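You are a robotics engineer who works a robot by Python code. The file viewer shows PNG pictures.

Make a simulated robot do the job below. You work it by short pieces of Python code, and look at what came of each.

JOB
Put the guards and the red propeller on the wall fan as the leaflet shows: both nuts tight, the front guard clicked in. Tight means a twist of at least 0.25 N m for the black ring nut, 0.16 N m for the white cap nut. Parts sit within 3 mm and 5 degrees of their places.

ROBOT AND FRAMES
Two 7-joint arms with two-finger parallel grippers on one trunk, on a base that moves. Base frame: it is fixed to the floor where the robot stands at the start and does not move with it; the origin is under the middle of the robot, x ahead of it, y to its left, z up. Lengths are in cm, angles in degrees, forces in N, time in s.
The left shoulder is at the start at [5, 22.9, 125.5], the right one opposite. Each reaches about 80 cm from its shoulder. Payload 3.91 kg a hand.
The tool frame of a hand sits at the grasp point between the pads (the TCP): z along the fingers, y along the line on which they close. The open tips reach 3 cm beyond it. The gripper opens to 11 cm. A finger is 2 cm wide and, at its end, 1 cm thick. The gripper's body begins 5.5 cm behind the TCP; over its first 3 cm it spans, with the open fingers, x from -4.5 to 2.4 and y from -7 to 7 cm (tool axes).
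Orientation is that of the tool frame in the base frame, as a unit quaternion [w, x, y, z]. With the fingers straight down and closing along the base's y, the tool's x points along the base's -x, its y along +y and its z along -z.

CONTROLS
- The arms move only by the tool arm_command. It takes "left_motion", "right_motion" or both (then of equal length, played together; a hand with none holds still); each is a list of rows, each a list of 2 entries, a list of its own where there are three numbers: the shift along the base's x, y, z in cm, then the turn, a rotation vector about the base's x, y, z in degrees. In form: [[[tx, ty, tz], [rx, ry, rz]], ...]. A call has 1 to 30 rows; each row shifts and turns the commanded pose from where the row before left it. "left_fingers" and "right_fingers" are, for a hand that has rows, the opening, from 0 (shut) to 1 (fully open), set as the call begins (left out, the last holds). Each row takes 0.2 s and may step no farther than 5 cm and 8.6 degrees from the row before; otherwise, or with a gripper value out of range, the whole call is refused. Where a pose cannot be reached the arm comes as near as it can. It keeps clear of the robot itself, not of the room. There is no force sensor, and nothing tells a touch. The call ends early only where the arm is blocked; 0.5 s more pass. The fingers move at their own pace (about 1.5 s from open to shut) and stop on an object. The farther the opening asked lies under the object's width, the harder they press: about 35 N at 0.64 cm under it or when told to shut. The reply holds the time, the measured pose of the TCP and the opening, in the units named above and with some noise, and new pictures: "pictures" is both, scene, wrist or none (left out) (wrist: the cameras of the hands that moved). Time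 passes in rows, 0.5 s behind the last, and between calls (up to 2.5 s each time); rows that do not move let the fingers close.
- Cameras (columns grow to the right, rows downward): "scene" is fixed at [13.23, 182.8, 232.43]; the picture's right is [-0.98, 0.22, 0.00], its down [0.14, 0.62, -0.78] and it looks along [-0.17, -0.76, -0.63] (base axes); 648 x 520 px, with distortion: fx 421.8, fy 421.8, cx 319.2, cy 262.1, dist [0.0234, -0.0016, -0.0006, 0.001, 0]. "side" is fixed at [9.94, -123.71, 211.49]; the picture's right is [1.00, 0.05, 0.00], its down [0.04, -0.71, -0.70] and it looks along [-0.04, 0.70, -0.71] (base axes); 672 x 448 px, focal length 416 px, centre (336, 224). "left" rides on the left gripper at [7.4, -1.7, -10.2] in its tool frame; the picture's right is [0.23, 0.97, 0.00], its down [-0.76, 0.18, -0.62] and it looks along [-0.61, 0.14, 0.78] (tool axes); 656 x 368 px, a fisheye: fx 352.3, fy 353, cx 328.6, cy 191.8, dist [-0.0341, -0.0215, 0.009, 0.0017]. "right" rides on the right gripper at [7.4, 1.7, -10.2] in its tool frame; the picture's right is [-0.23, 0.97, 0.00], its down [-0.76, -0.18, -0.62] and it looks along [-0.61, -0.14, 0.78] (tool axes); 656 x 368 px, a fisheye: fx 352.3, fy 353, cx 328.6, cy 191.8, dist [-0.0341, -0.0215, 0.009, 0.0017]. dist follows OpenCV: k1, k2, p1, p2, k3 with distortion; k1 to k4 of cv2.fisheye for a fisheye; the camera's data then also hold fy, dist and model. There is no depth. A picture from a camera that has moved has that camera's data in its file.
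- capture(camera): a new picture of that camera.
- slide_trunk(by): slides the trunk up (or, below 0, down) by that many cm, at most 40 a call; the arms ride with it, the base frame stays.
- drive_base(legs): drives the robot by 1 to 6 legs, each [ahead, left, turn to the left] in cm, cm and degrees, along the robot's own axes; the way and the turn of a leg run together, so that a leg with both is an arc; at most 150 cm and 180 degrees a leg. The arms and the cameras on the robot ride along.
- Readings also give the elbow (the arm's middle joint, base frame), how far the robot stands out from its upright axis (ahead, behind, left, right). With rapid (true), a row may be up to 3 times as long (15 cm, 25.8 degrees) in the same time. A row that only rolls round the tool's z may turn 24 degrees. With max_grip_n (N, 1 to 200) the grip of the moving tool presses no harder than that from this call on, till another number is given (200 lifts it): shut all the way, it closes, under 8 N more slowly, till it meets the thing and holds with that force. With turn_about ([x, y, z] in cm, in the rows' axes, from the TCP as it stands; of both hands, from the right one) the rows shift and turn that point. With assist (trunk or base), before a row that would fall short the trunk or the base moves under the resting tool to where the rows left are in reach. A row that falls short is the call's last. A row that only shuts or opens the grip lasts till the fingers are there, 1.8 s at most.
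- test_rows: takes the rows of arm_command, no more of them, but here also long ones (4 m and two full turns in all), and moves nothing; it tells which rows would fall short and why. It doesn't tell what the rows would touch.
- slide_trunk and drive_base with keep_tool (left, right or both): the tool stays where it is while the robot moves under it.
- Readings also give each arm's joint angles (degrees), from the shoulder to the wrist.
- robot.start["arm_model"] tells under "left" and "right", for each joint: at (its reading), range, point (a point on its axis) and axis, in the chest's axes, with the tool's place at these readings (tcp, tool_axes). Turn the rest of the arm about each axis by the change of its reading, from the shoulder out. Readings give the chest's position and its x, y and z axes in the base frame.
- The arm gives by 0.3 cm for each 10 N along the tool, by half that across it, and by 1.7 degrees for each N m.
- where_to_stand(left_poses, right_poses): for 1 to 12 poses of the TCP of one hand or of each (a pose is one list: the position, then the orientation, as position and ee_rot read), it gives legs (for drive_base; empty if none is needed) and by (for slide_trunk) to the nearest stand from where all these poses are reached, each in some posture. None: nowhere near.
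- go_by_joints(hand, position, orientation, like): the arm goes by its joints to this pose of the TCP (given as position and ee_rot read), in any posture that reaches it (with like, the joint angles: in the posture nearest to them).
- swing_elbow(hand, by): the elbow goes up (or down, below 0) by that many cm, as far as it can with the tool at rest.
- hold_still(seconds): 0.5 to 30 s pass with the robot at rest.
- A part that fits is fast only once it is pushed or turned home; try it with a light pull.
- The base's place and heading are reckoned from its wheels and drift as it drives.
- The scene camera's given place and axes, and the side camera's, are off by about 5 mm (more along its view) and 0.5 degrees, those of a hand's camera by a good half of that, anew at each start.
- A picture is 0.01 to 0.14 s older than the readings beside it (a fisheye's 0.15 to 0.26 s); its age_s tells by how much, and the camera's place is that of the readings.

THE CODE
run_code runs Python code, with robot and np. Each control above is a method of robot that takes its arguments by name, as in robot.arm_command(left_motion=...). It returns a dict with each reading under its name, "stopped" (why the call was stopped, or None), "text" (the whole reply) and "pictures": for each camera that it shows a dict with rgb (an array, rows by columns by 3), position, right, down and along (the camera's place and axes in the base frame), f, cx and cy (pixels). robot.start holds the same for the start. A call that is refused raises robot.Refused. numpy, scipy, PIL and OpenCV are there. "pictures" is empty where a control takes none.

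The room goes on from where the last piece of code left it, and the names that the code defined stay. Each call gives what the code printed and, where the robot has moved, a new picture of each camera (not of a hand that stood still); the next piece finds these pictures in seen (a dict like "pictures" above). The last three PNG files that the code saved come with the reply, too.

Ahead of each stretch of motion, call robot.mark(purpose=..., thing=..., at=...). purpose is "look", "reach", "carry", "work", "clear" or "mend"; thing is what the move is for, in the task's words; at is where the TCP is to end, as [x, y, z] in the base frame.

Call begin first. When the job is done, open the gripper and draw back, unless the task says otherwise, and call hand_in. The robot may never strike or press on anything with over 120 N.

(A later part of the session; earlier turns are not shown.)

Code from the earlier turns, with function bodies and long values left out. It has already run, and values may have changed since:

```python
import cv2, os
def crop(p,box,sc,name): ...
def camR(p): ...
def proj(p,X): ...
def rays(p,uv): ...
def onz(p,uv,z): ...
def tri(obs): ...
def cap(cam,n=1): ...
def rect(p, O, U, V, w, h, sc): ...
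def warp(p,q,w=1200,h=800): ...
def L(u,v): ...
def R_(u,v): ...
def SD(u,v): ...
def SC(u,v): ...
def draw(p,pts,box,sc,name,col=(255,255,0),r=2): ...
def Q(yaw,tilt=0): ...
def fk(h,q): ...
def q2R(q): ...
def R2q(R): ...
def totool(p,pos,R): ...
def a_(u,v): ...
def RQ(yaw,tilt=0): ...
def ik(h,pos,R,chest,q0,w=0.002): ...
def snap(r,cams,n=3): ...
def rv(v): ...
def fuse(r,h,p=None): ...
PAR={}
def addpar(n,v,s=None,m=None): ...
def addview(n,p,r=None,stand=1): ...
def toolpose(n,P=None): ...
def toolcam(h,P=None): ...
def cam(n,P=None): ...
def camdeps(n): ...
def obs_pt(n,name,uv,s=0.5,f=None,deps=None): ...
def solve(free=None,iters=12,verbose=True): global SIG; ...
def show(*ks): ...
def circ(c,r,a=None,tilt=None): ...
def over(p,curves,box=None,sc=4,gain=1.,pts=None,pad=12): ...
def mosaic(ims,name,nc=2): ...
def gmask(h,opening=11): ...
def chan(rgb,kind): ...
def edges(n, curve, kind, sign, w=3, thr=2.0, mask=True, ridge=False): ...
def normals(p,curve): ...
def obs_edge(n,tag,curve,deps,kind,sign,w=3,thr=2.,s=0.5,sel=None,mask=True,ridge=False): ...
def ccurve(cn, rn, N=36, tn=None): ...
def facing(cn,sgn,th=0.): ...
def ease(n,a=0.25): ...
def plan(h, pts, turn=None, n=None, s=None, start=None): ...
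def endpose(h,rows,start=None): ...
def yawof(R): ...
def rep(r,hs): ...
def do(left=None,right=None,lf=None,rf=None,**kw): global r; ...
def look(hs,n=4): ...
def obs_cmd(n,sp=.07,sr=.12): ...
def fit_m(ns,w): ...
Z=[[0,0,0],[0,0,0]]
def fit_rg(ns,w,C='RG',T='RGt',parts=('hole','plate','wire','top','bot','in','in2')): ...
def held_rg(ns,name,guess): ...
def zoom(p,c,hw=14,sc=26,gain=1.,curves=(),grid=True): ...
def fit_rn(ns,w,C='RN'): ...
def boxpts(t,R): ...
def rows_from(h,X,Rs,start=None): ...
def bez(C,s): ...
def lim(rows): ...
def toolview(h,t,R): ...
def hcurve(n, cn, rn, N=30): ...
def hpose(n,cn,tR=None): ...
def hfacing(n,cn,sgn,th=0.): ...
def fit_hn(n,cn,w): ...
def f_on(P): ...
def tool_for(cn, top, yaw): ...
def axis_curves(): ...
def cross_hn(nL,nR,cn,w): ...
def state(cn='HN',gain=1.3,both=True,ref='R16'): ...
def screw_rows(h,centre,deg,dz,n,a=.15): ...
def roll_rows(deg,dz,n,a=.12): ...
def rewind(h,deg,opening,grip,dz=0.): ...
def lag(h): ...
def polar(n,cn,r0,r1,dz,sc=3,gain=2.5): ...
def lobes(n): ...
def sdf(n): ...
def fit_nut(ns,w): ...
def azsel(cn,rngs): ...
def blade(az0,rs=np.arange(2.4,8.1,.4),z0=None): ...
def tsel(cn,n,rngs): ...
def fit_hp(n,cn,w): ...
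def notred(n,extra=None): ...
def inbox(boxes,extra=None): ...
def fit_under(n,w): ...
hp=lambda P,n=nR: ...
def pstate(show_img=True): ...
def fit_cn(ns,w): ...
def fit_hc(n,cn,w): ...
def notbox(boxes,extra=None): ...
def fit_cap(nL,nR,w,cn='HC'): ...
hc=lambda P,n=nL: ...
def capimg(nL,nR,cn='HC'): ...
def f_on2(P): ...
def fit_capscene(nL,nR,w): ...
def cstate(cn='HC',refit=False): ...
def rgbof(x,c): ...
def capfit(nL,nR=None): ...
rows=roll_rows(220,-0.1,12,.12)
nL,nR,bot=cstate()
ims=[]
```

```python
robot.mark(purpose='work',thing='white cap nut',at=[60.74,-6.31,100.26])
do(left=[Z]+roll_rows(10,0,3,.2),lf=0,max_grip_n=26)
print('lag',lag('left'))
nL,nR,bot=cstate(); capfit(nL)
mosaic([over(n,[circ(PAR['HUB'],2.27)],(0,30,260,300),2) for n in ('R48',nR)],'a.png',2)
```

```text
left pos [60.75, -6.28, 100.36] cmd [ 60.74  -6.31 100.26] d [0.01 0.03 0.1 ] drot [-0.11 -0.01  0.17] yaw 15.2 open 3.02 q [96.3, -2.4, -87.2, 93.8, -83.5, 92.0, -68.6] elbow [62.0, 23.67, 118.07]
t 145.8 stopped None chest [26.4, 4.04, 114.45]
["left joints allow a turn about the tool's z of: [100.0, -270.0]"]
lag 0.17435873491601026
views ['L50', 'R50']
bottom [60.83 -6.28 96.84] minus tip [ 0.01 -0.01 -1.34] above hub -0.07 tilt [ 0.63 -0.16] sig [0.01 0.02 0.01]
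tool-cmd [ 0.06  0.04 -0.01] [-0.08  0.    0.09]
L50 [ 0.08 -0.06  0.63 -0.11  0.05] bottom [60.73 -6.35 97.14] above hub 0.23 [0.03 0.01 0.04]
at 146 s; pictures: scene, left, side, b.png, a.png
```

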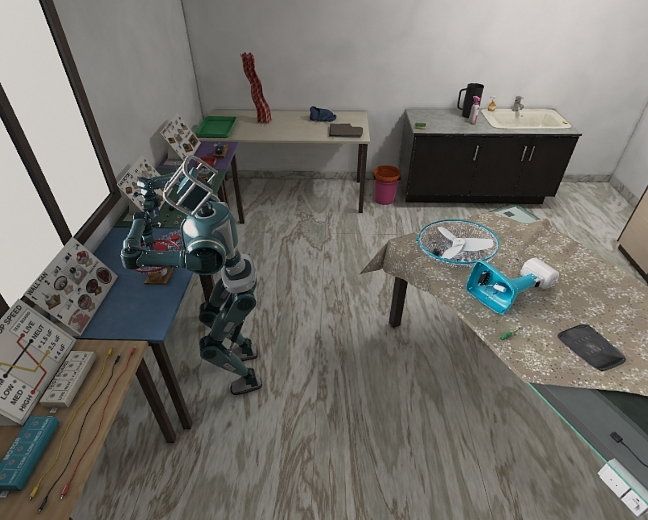

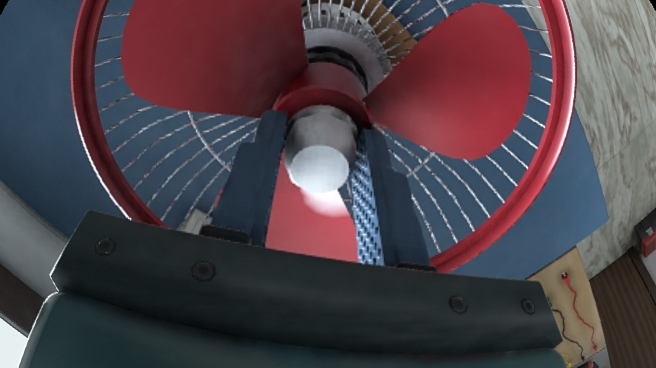

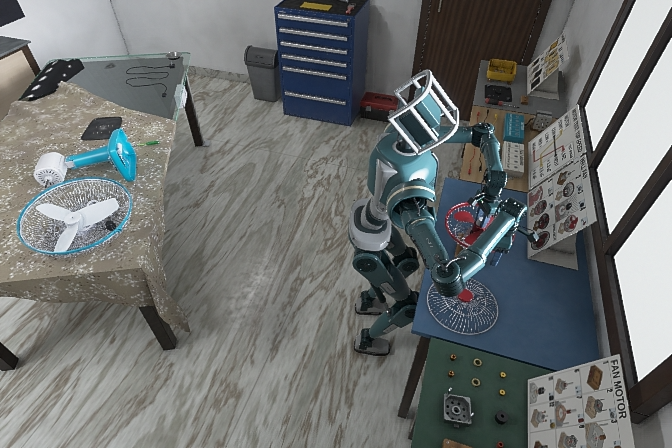

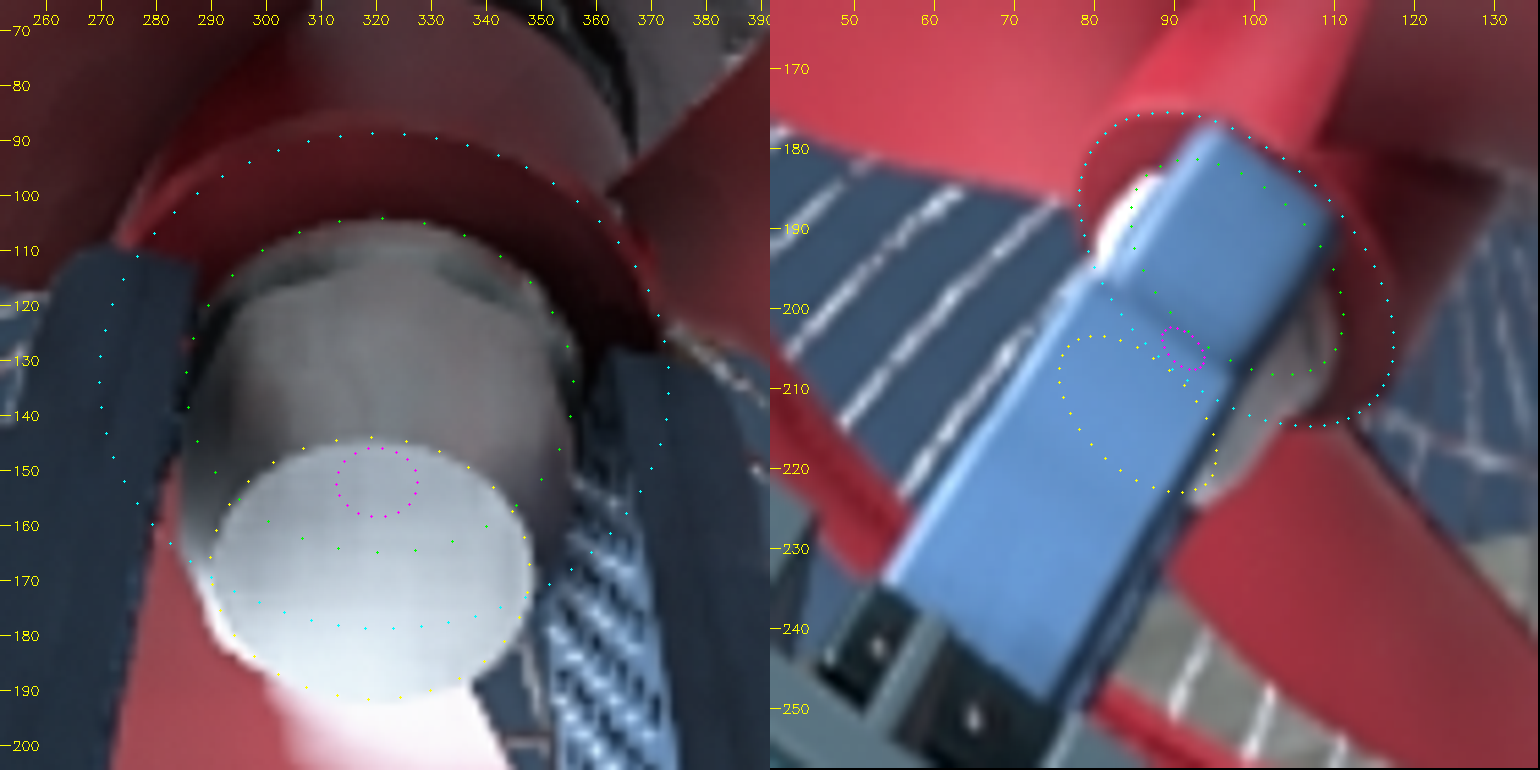

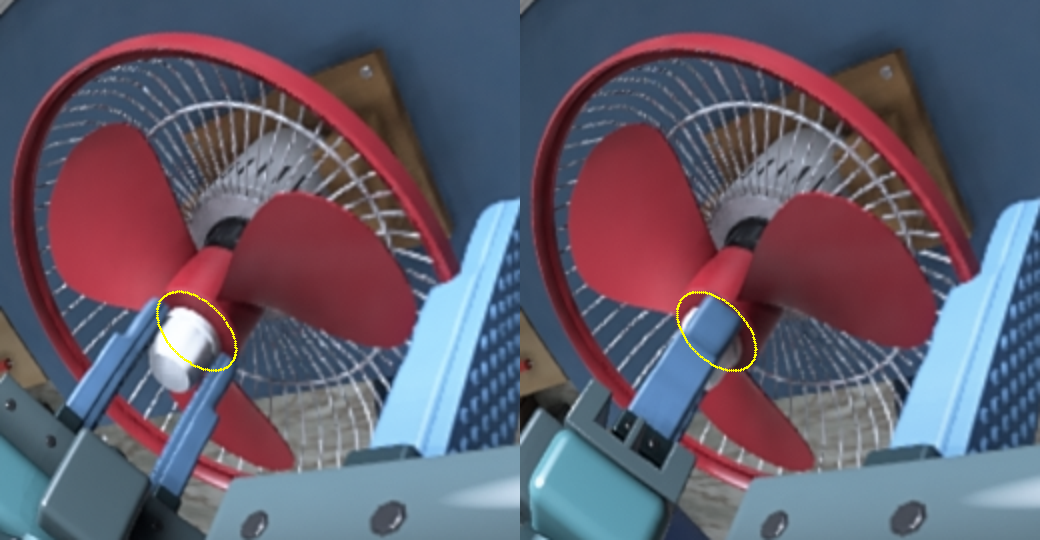

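```python
capfit('L42')
def unwrap(n,rad=1.4,zs=np.linspace(1.6,-.1,35),da=np.arange(-80,80.1,1)):
    cn='HC_'+n; top,ax=hpose(n,cn); bot=top+PAR['cb'][1]*ax; p=cam(n)
    d=np.array(p['position'])-bot; a0=np.degrees(np.arctan2(d[1],d[0]))
    X=np.array([circ(bot+[0,0,z],rad,a0+da) for z in zs]); uv=proj(p,X.reshape(-1,3)).reshape(len(zs),-1,2).astype(np.float32)
    return cv2.remap(p['rgb'],uv[...,0],uv[...,1],cv2.INTER_CUBIC),a0
ims=[]
for n in ('L42','L44','L45','L46','L47','L48','L49','L50'):
    u,a0=unwrap(n); g=u[...,1].astype(float); g=g/cv2.GaussianBlur(g,(0,0),6)
    im=np.clip((g-1)*500+128,0,255).astype(np.uint8); im=cv2.resize(im,None,fx=4,fy=6,interpolation=cv2.INTER_CUBIC); im=np.dstack([im]*3).copy()
    for a in range(-360,361,30):
        x=int((a-a0+80)*4)
        if 0<x<640: cv2.line(im,(x,0),(x,14),(255,255,0),1); cv2.putText(im,str(a%360),(x-12,28),0,.45,(255,255,0),1)
    cv2.putText(im,n+' %.1f'%a0,(5,55),0,.6,(0,255,0),2); ims.append(im)
mosaic(ims,'a.png',2)
```

```text
L42 [-0.01 -0.05  0.86 -0.08  0.03] bottom [ 60.99  -6.05 100.12] above hub 3.21 [0.02 0.01 0.03]
at 146 s; pictures: a.png
```

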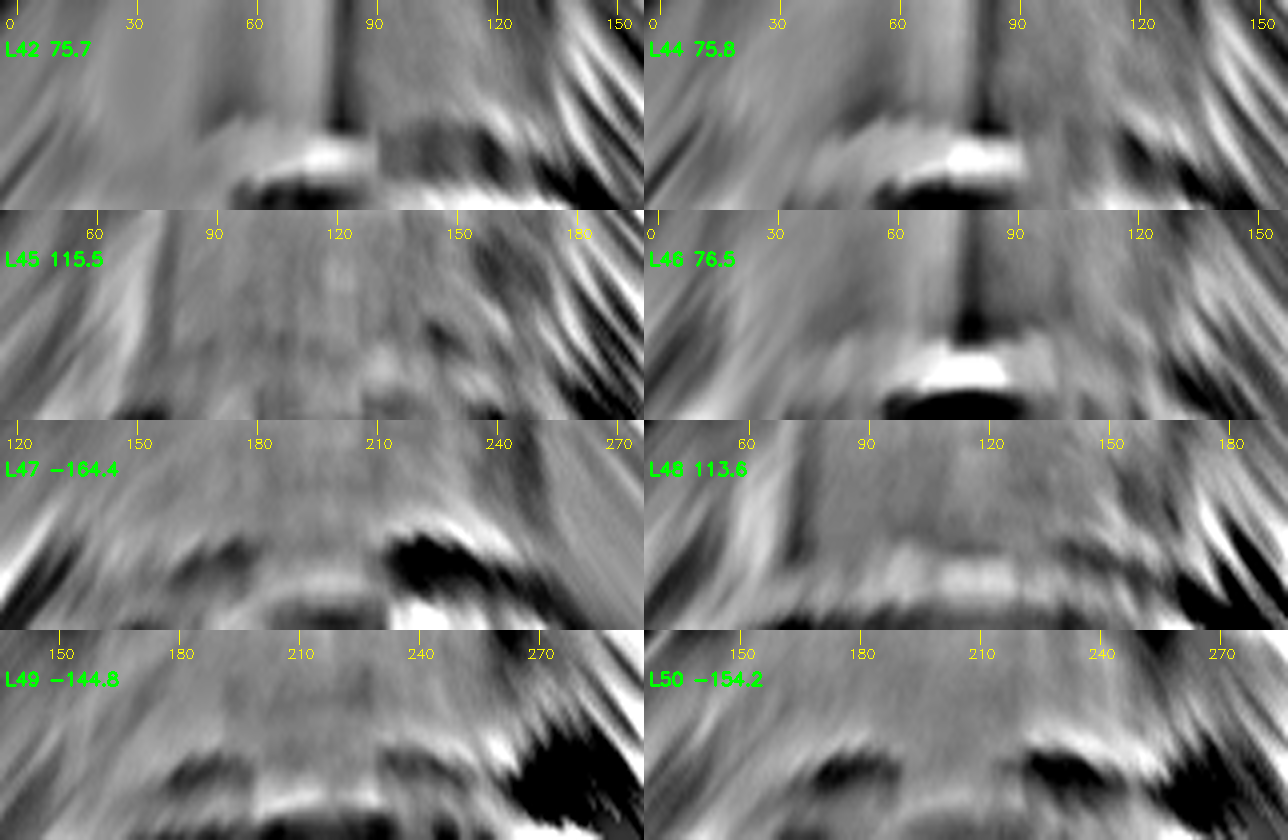

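```python
def unw(ns,name='a.png'):
    ims=[]
    for n in ns:
        u,a0=unwrap(n); g=u[...,1].astype(float); g=g/cv2.GaussianBlur(g,(0,0),6)
        im=np.clip((g-1)*400+128,0,255).astype(np.uint8); im=cv2.resize(im,None,fx=4,fy=6,interpolation=cv2.INTER_CUBIC); im=np.dstack([im]*3).copy()
        for a in range(-360,361,15):
            x=int((a-a0+80)*4)
            if 0<x<640: cv2.line(im,(x,0),(x,14),(255,255,0),1); cv2.putText(im,str(a%360),(x-12,28),0,.45,(255,255,0),1)
        cv2.putText(im,n+' %.1f'%a0,(5,55),0,.6,(0,255,0),2); ims.append(im)
        z=over(n,[],(270,75,375,200),3.4,gain=1.3); ims[-1]=np.vstack([im,np.pad(z,((0,0),(0,im.shape[1]-z.shape[1]),(0,0)))])
    mosaic(ims,name,2)
do(left=roll_rows(15,0,3,.2),lf=0,max_grip_n=30)
print('lag',lag('left'))
nL,nR,bot=cstate(); capfit(nL); unw(['L50',nL])
```

```text
left pos [60.75, -6.28, 100.35] cmd [ 60.74  -6.31 100.26] d [0.01 0.03 0.09] drot [-0.11  0.    0.23] yaw 0.2 open 3.01 q [95.8, -2.5, -86.8, 93.7, -84.0, 92.5, -83.5] elbow [61.87, 23.92, 117.51]
t 146.7 stopped None chest [26.4, 4.04, 114.45]
["left joints allow a turn about the tool's z of: [80.0, -260.0]"]
lag 0.22940338778998495
views ['L51', 'R51']
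bottom [60.82 -6.28 96.84] minus tip [ 0.    0.   -1.35] above hub -0.07 tilt [ 0.53 -0.29] sig [0.01 0.02 0.01]
tool-cmd [ 0.06  0.06 -0.01] [-0.1  -0.01  0.2 ]
L51 [ 0.04 -0.07  0.73 -0.14  0.05] bottom [60.76 -6.32 97.03] above hub 0.13 [0.03 0.01 0.03]
at 147 s; pictures: scene, left, side, b.png, a.png
```

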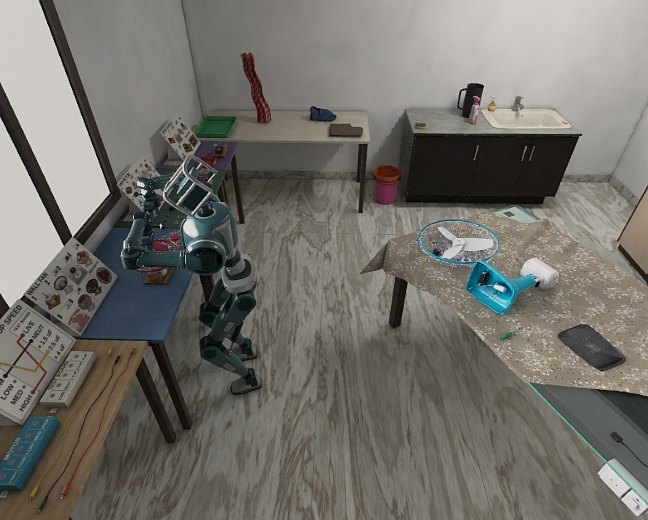

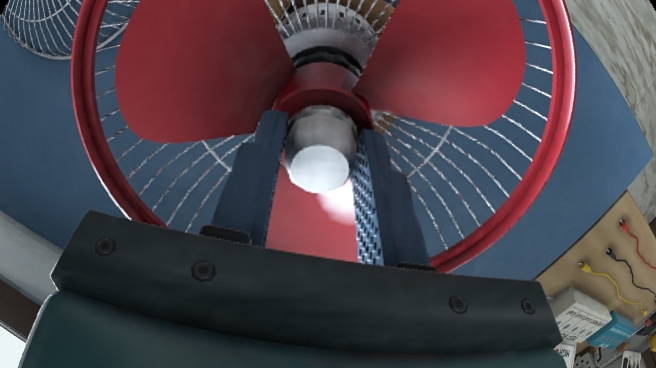

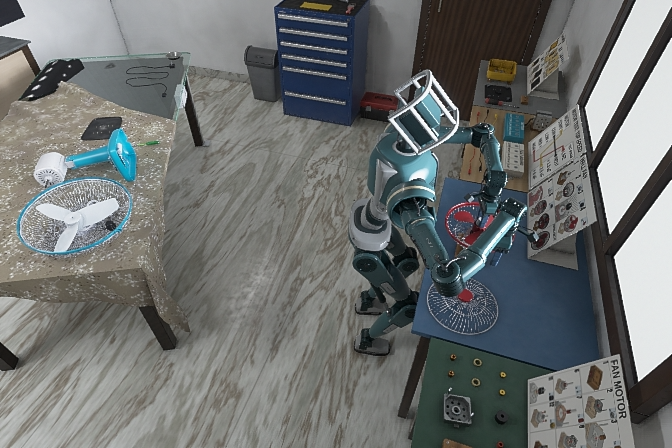

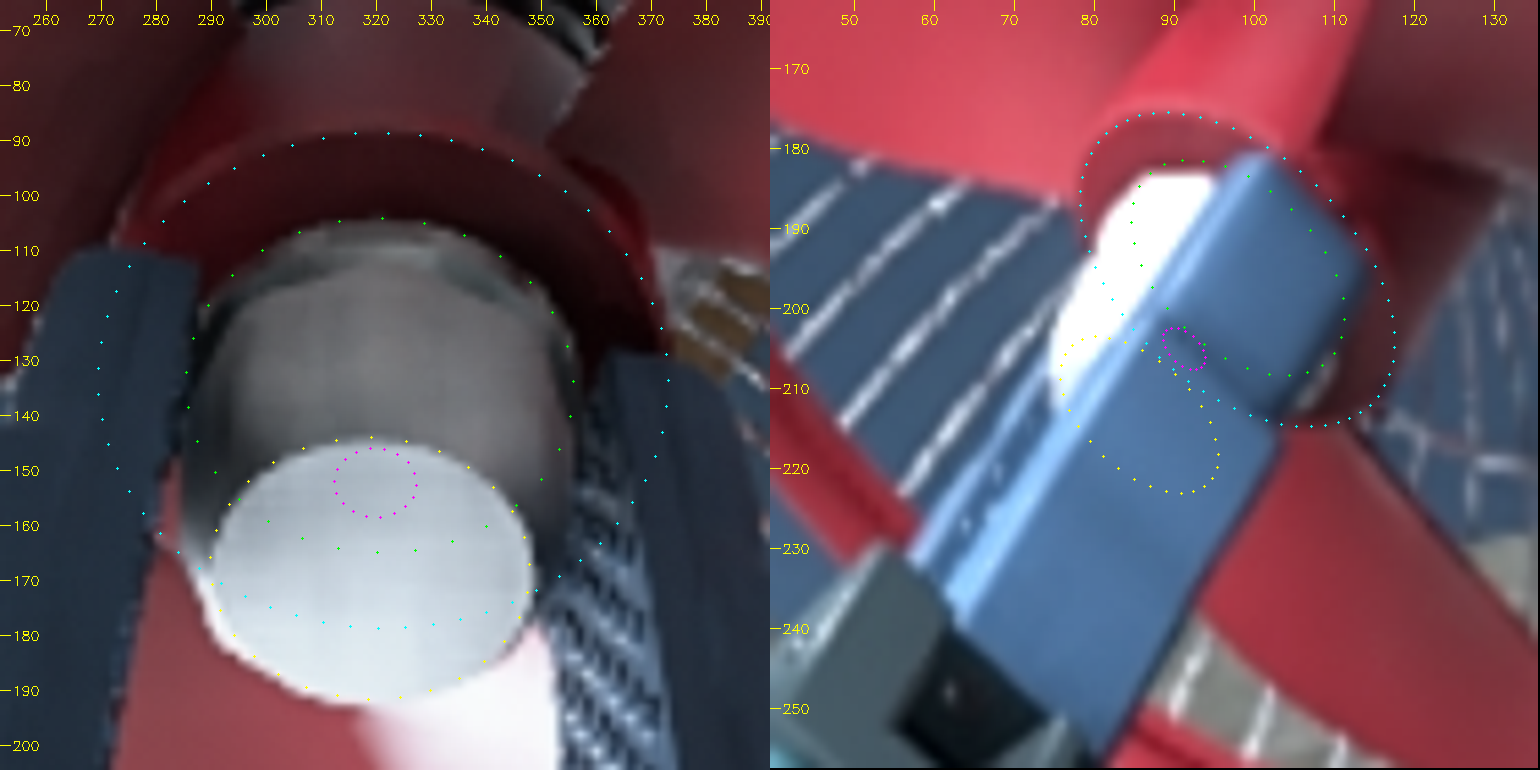

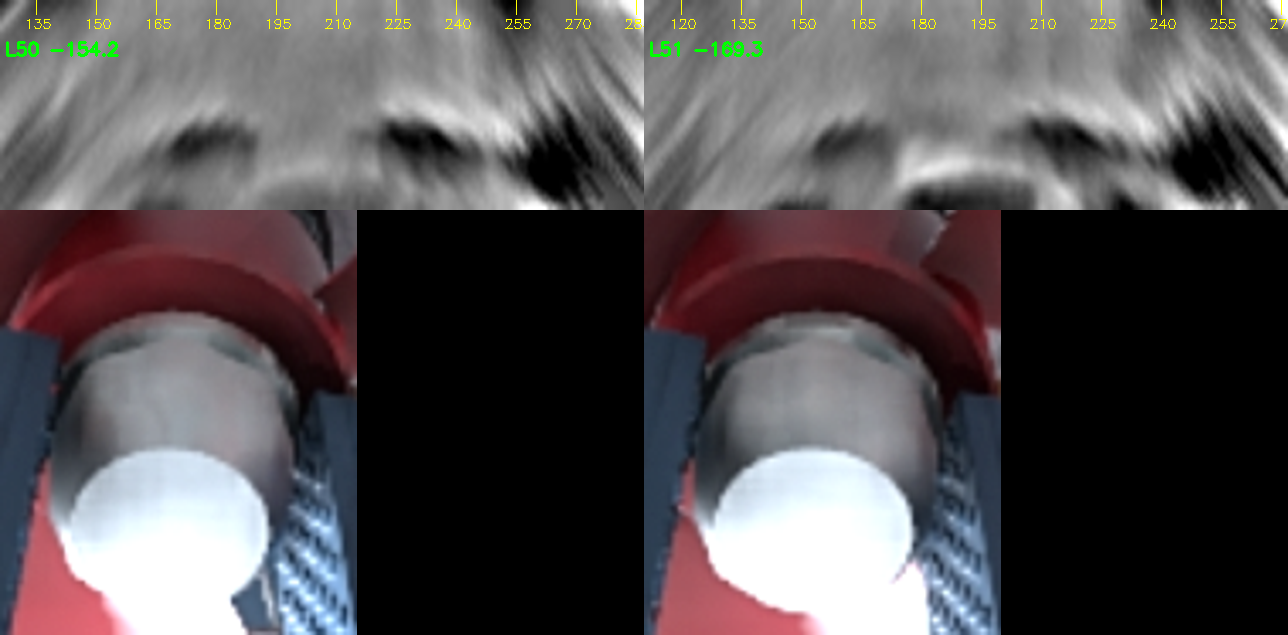

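```python
ims=[zoom(n,(95,200),hw=26,sc=13,gain=1.) for n in ('R47','R51')]+[zoom(n,(321,115),hw=52,sc=6.5,gain=1.8) for n in ('L47','L51')]
mosaic(ims,'a.png',2)
from scipy.ndimage import map_coordinates
for n in ('L44','L45','L46','L47','L48','L49','L50','L51'):
    a=cam(n)['rgb'].astype(float)[:, 316:326].mean(1)
    g=a[:,1]; d=np.gradient(g)
    def pk(d,lo,hi):
        i=lo+np.argmax(d[lo:hi]); return i+.5*(d[i-1]-d[i+1])/(d[i-1]-2*d[i]+d[i+1])
    red=a[:,0]/(a.sum(1)); dr=np.gradient(red); dR=np.gradient(a[:,0])
    print(n,'flange %.2f'%pk(-dr,98,110),'top %.2f'%pk(np.abs(d),138,150),'hub(lum) %.2f'%pk(np.abs(dR),76,90),'hub(chroma) %.2f'%pk(dr,76,90),'toolz %.2f'%toolpose(n)[0][2], np.round(a[78:92,0]).astype(int))
```

```text
L44 flange 103.94 top 144.28 hub(lum) 81.28 hub(chroma) 77.75 toolz 101.04 [ 92  98 103 113 127 134 135 133 133 133 130 129 128 127]
L45 flange 102.78 top 143.64 hub(lum) 81.94 hub(chroma) 87.94 toolz 100.68 [63 65 65 66 74 79 81 81 84 85 83 83 81 79]
L46 flange 104.64 top 145.88 hub(lum) 85.77 hub(chroma) 83.15 toolz 100.56 [ 82  83  83  84  88  95 101 105 116 123 126 128 128 126]
L47 flange 103.78 top 144.03 hub(lum) 87.21 hub(chroma) 87.31 toolz 100.51 [81 81 81 82 83 82 81 81 81 77 65 65 65 64]
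L48 flange 103.57 top 144.23 hub(lum) 83.13 hub(chroma) 87.06 toolz 100.47 [62 64 65 64 64 71 78 80 80 79 76 78 77 76]
L49 flange 104.18 top 144.90 hub(lum) 87.35 hub(chroma) 84.50 toolz 100.26 [75 76 76 76 76 77 77 76 77 79 84 86 86 86]
L50 flange 104.05 top 145.14 hub(lum) 87.99 hub(chroma) 88.19 toolz 100.25 [78 78 78 78 78 79 81 85 87 85 81 77 75 75]
L51 flange 104.00 top 145.13 hub(lum) 88.53 hub(chroma) 88.84 toolz 100.25 [81 81 81 81 80 80 82 85 86 82 74 58 50 49]
at 147 s; pictures: a.png
```

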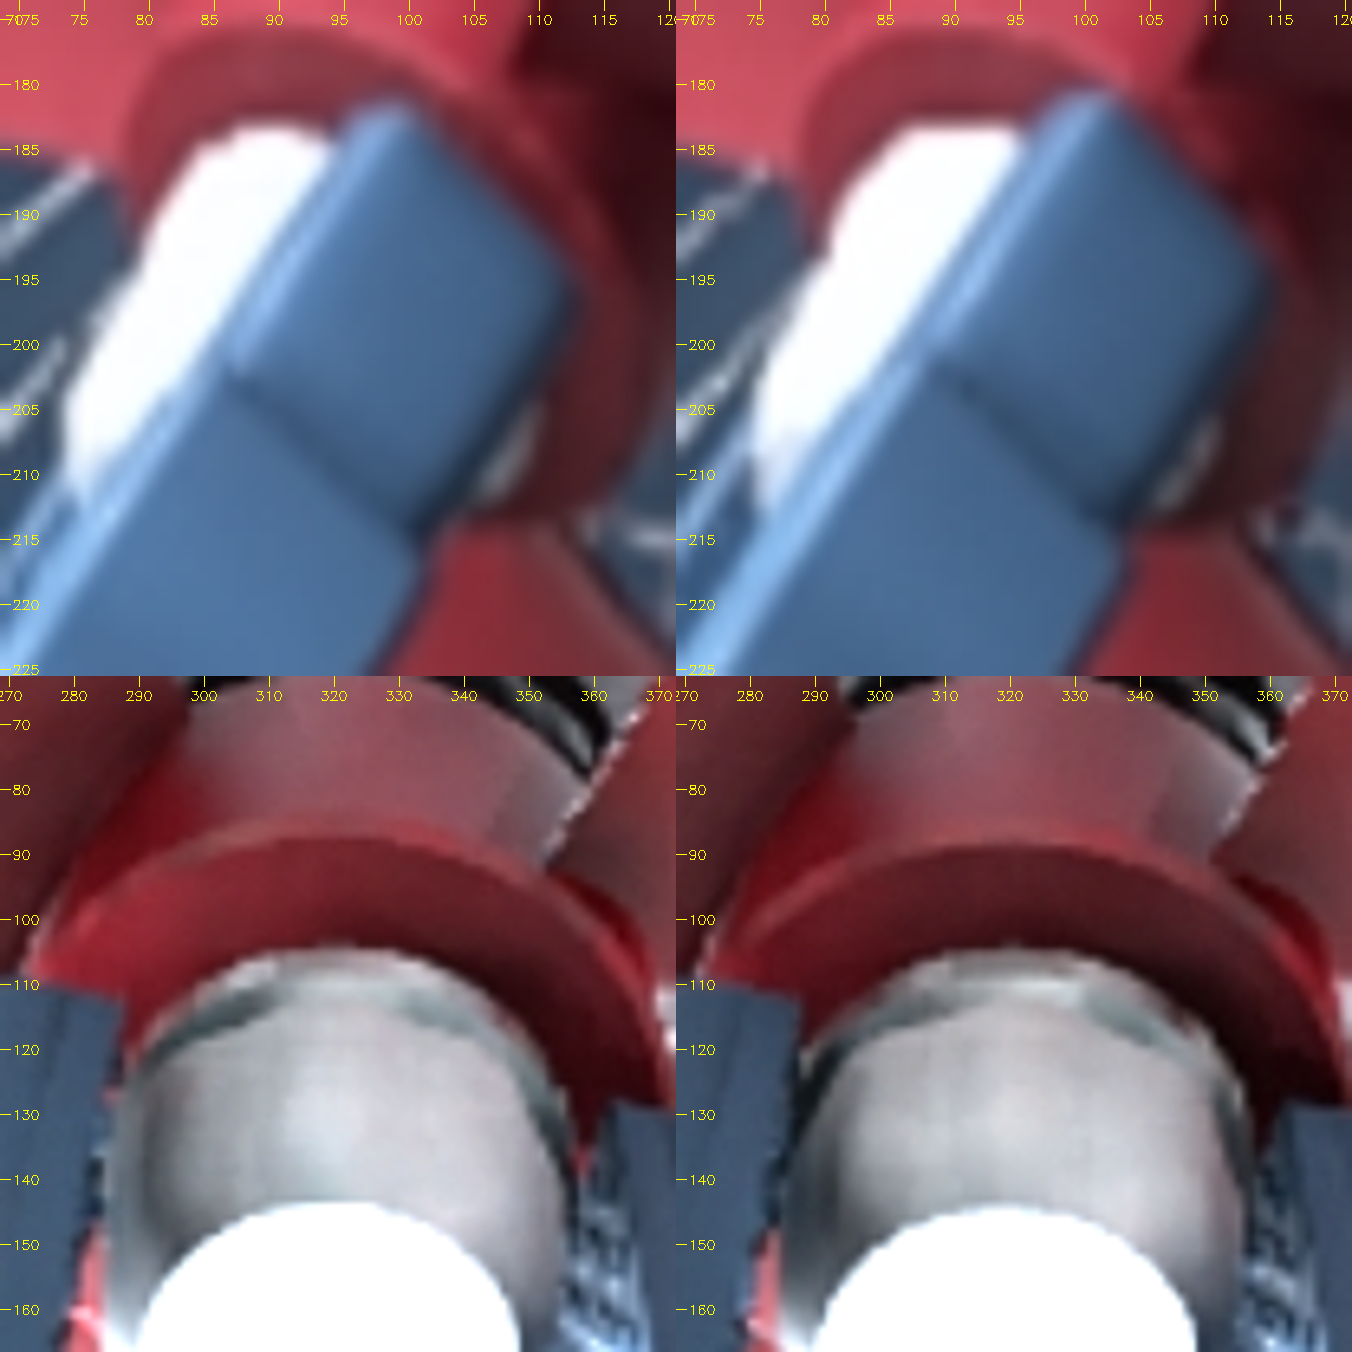

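```python
do(left=roll_rows(35,0,4,.2))
print('lag',lag('left'))
nL,nR,bot=cstate(); capfit(nL); unw(['L51',nL])
def gap(n):
    a=cam(n)['rgb'].astype(float)[:, 316:326].mean(1); d=np.gradient(a[:,1])
    def pk(d,lo,hi):
        i=lo+np.argmax(d[lo:hi]); return i+.5*(d[i-1]-d[i+1])/(d[i-1]-2*d[i]+d[i+1])
    red=a[:,0]/(a.sum(1)); dr=np.gradient(red); dR=np.gradient(a[:,0])
    print(n,'flange %.2f'%pk(-dr,98,112),'top %.2f'%pk(np.abs(d),138,152),'hub(lum) %.2f'%pk(np.abs(dR),84,94),'toolz %.2f'%toolpose(n)[0][2], np.round(a[80:94,0]).astype(int))
gap(nL)
```

```text
left pos [60.75, -6.29, 100.34] cmd [ 60.74  -6.31 100.26] d [0.01 0.02 0.08] drot [-0.11  0.03  0.34] yaw -34.7 open 3.01 q [94.9, -2.5, -85.9, 93.7, -84.8, 93.5, -118.5] elbow [61.96, 23.69, 117.4]
t 147.8 stopped None chest [26.4, 4.04, 114.45]
["left joints allow a turn about the tool's z of: [50.0, -320.0]"]
lag 0.34000316000621855
views ['L52', 'R52']
bottom [60.83 -6.27 96.82] minus tip [ 0.01  0.01 -1.36] above hub -0.08 tilt [ 0.3  -0.57] sig [0.01 0.02 0.01]
tool-cmd [ 0.08  0.07 -0.03] [-0.06  0.08  0.28]
L52 [ 0.06 -0.01  0.7   0.08  0.02] bottom [60.75 -6.22 97.05] above hub 0.14 [0.02 0.01 0.03]
L52 flange 104.05 top 145.11 hub(lum) 84.39 toolz 100.23 [57 56 55 56 62 76 81 80 76 64 56 53 52 51]
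at 148 s; pictures: scene, left, side, b.png, a.png
```

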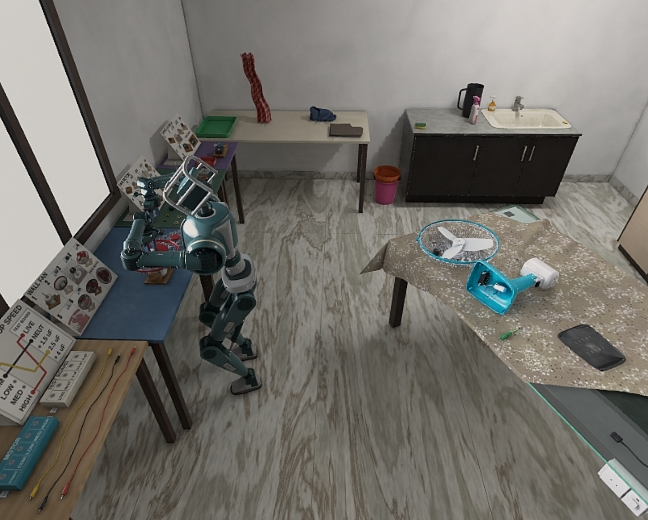

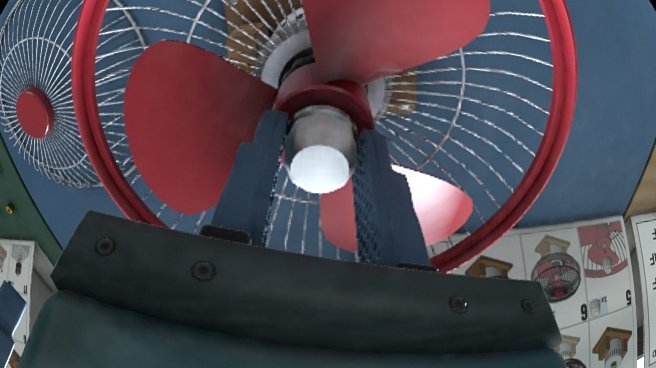

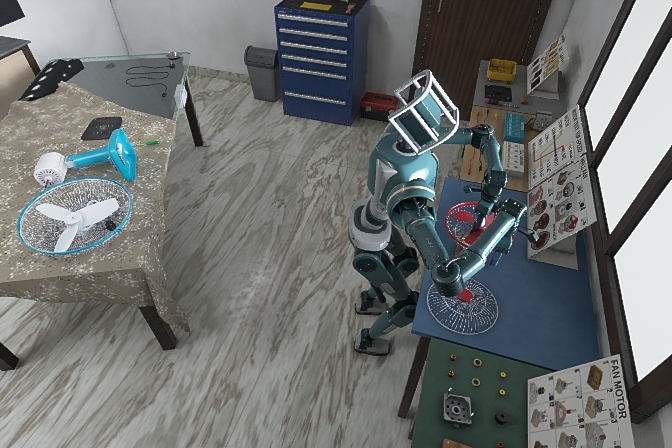

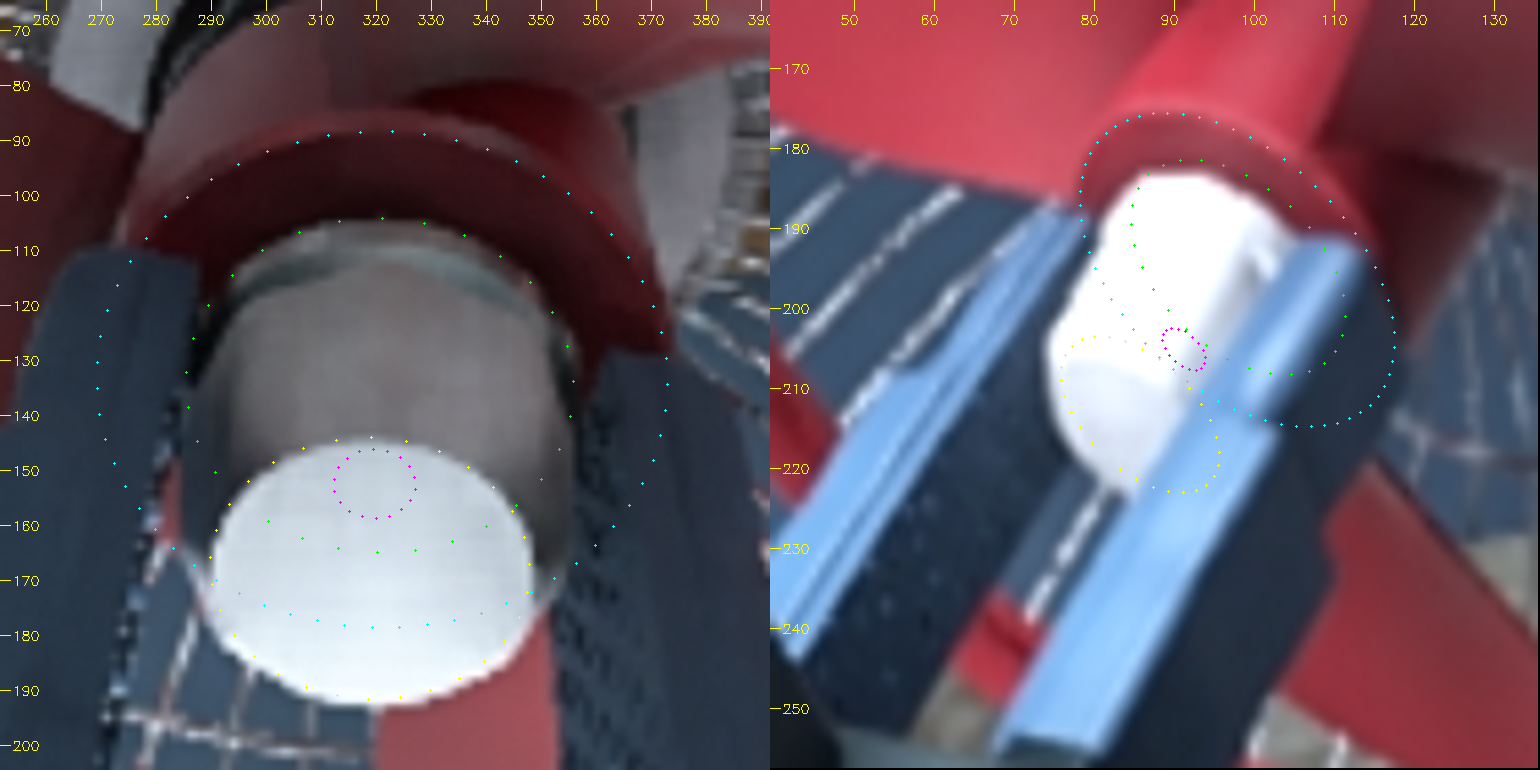

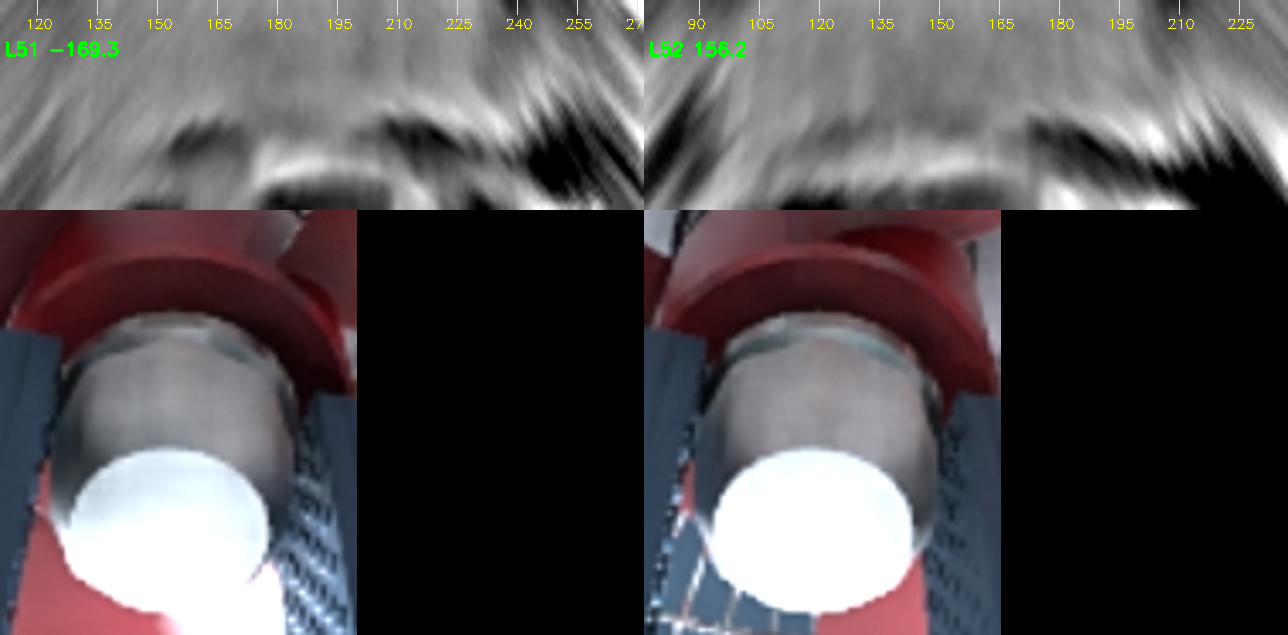

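```python
do(left=roll_rows(45,0,5,.2))
print('lag',lag('left'))
nL,nR,bot=cstate(); capfit(nL); gap(nL); unw(['L48',nL])
```

```text
left pos [60.75, -6.29, 100.33] cmd [ 60.74  -6.31 100.26] d [0.01 0.02 0.07] drot [-0.18  0.15 -0.51] yaw -80.5 open 3.01 q [93.8, -2.5, -84.9, 93.7, -85.8, 94.5, -164.1] elbow [62.08, 23.6, 116.75]
t 149.1 stopped None chest [26.38, 4.01, 114.45]
["left joints allow a turn about the tool's z of: [0.0, -340.0]"]
lag -0.506049213386627
views ['L53', 'R53']
bottom [60.82 -6.3  96.81] minus tip [-0.   -0.03 -1.37] above hub -0.09 tilt [-0.25 -0.49] sig [0.02 0.02 0.01]
tool-cmd [ 0.09  0.04 -0.04] [-0.11  0.05 -0.48]
L53 [ 0.06 -0.04  0.7  -0.04  0.04] bottom [60.78 -6.22 97.03] above hub 0.13 [0.02 0.01 0.03]
L53 flange 104.24 top 145.06 hub(lum) 84.32 toolz 100.22 [68 68 69 70 74 87 88 87 85 83 80 77 78 77]
at 149 s; pictures: scene, left, side, b.png, a.png
```

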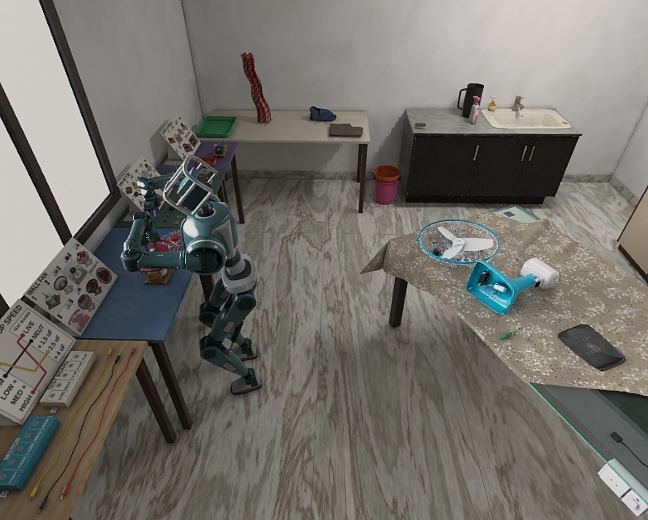

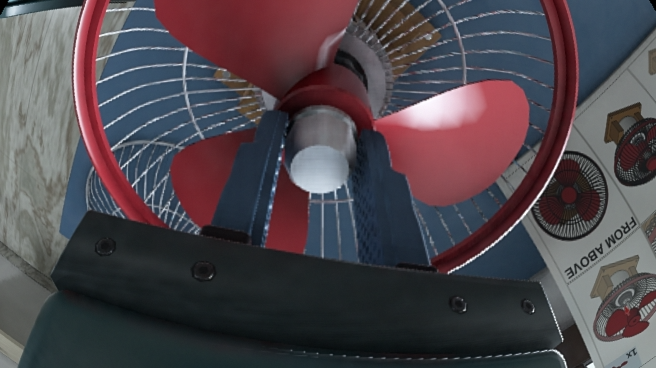

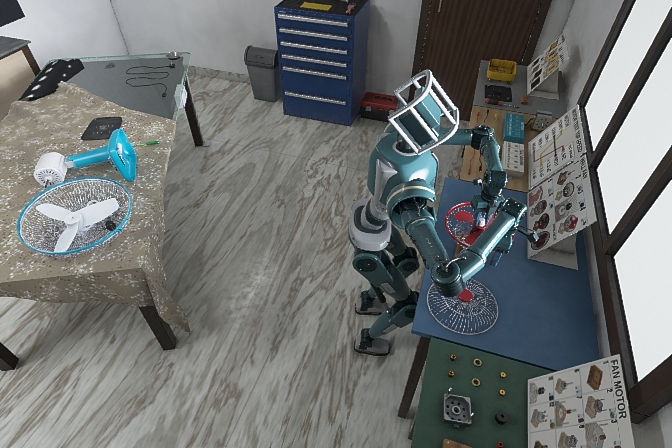

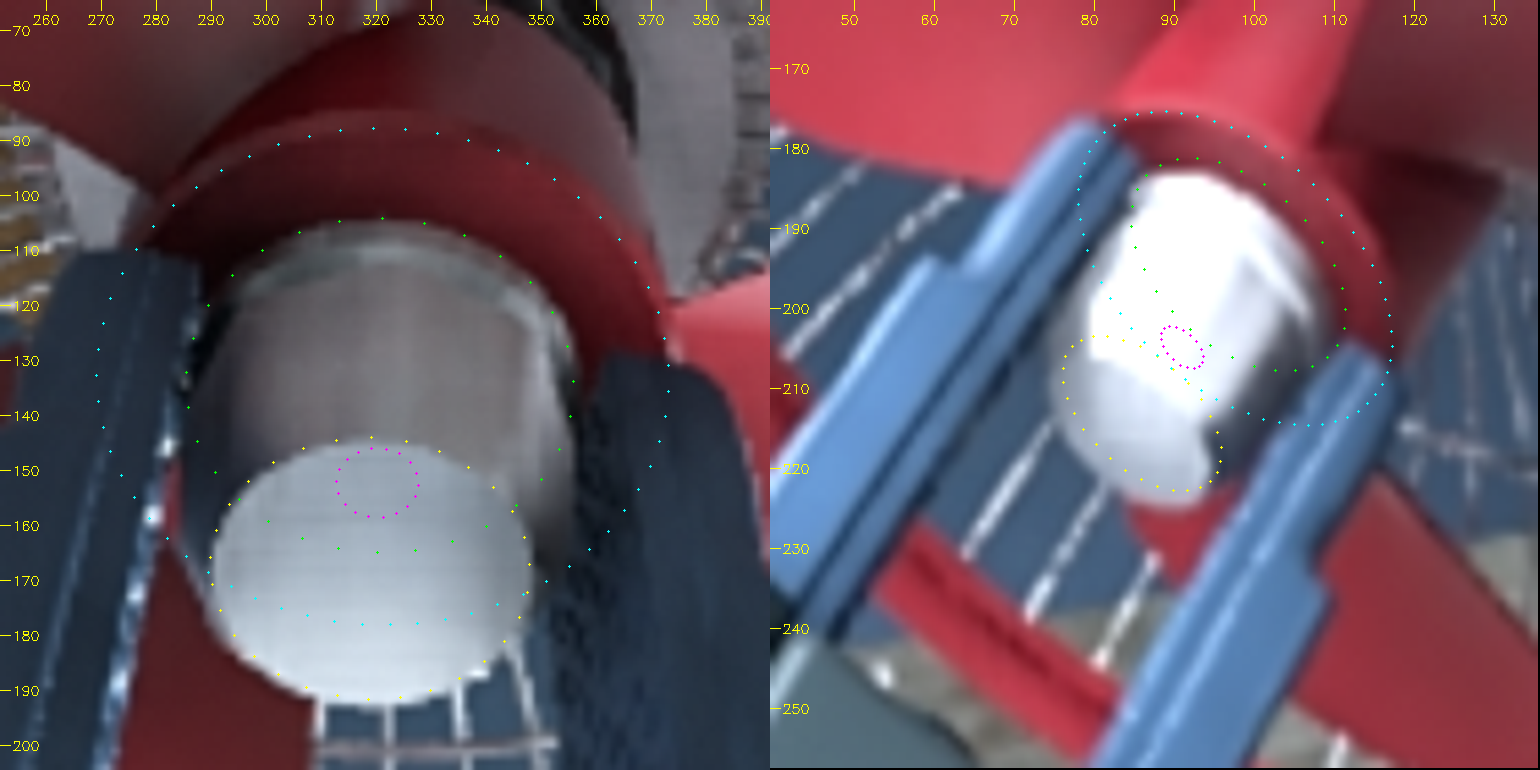

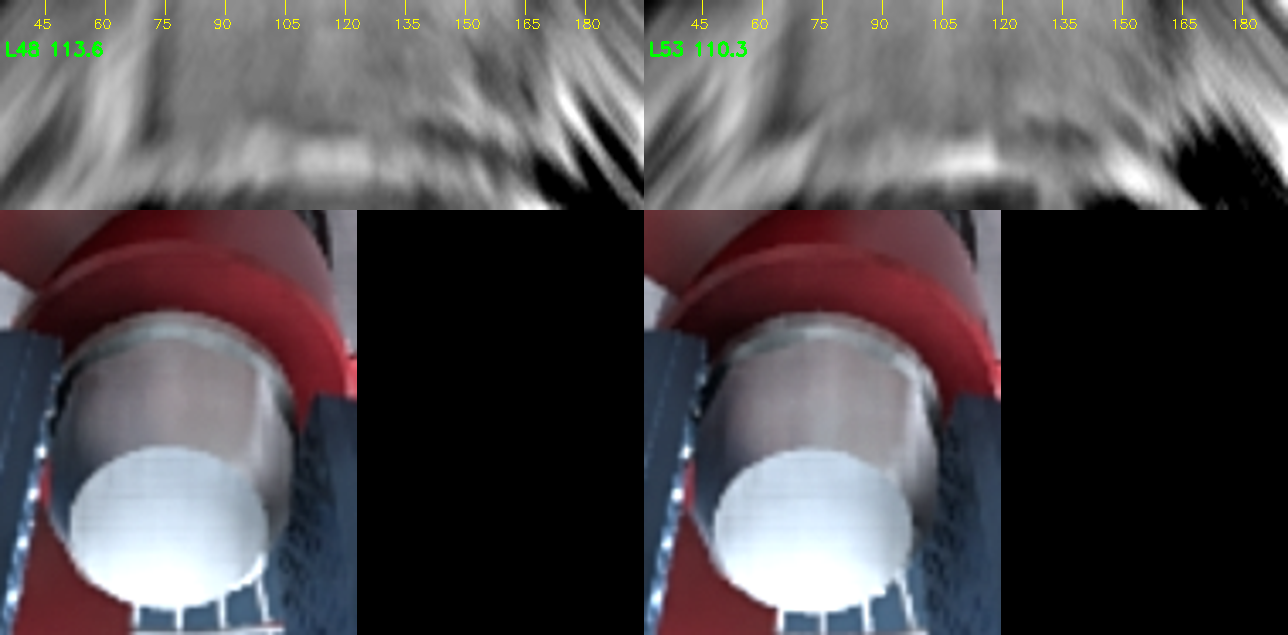

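```python
robot.mark(purpose='work',thing='white cap nut',at=[60.74,-6.31,100.2])
rewind('left',325,4.4,18)
n0=look(['left'])[0]
rows=roll_rows(170,-0.04,10,.15); print(lim(rows))
do(left=rows,rapid=True)
print('lag',lag('left'))
nL,nR,bot=cstate(); capfit(nL); gap(nL); unw(['L49',nL])
```

```text
left pos [60.73, -6.25, 100.4] cmd [ 60.74  -6.31 100.26] d [-0.01  0.06  0.14] drot [-0.1  -0.06 -0.16] yaw -115.2 open 4.41 q [109.5, -3.1, -99.1, 93.8, -71.0, 79.1, 158.3] elbow [60.48, 23.63, 124.45]
t 153.5 stopped None chest [26.47, 4.08, 114.39]
["left joints allow a turn about the tool's z of: [330.0, -40.0]"]
left pos [60.74, -6.27, 100.4] cmd [ 60.74  -6.31 100.26] d [0.   0.04 0.14] drot [-0.1  -0.06  0.09] yaw -114.9 open 3.04 q [109.5, -3.1, -99.1, 93.8, -71.1, 79.1, 158.4] elbow [60.55, 23.3, 124.0]
t 154.5 stopped None chest [26.47, 4.08, 114.39]
["left joints allow a turn about the tool's z of: [330.0, -40.0]"]
views ['L54']
(np.float64(0.0), np.float64(19.39))
left pos [60.75, -6.28, 100.34] cmd [ 60.74  -6.31 100.22] d [0.01 0.03 0.12] drot [-0.14  0.18 -0.11] yaw 74.9 open 3.04 q [98.5, -2.2, -89.0, 93.8, -81.4, 89.9, -9.3] elbow [61.71, 23.88, 118.89]
t 156.9 stopped None chest [26.48, 4.05, 114.38]
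["left joints allow a turn about the tool's z of: [160.0, -210.0]"]
lag -0.1139064644986711
views ['L55', 'R55']
bottom [60.84 -6.24 96.83] minus tip [ 0.02  0.04 -1.35] above hub -0.08 tilt [0.62 0.65] sig [0.02 0.02 0.01]
tool-cmd [0.08 0.06 0.02] [-0.24  0.1  -0.16]
L55 [ 0.03 -0.03  0.8   0.02  0.02] bottom [60.83 -6.3  96.96] above hub 0.05 [0.02 0.01 0.03]
L55 flange 103.23 top 144.32 hub(lum) 84.18 toolz 100.24 [ 76  81  85  96 120 162 172 169 160 151 148 148 143 142]
at 157 s; pictures: scene, left, side, b.png, a.png
```

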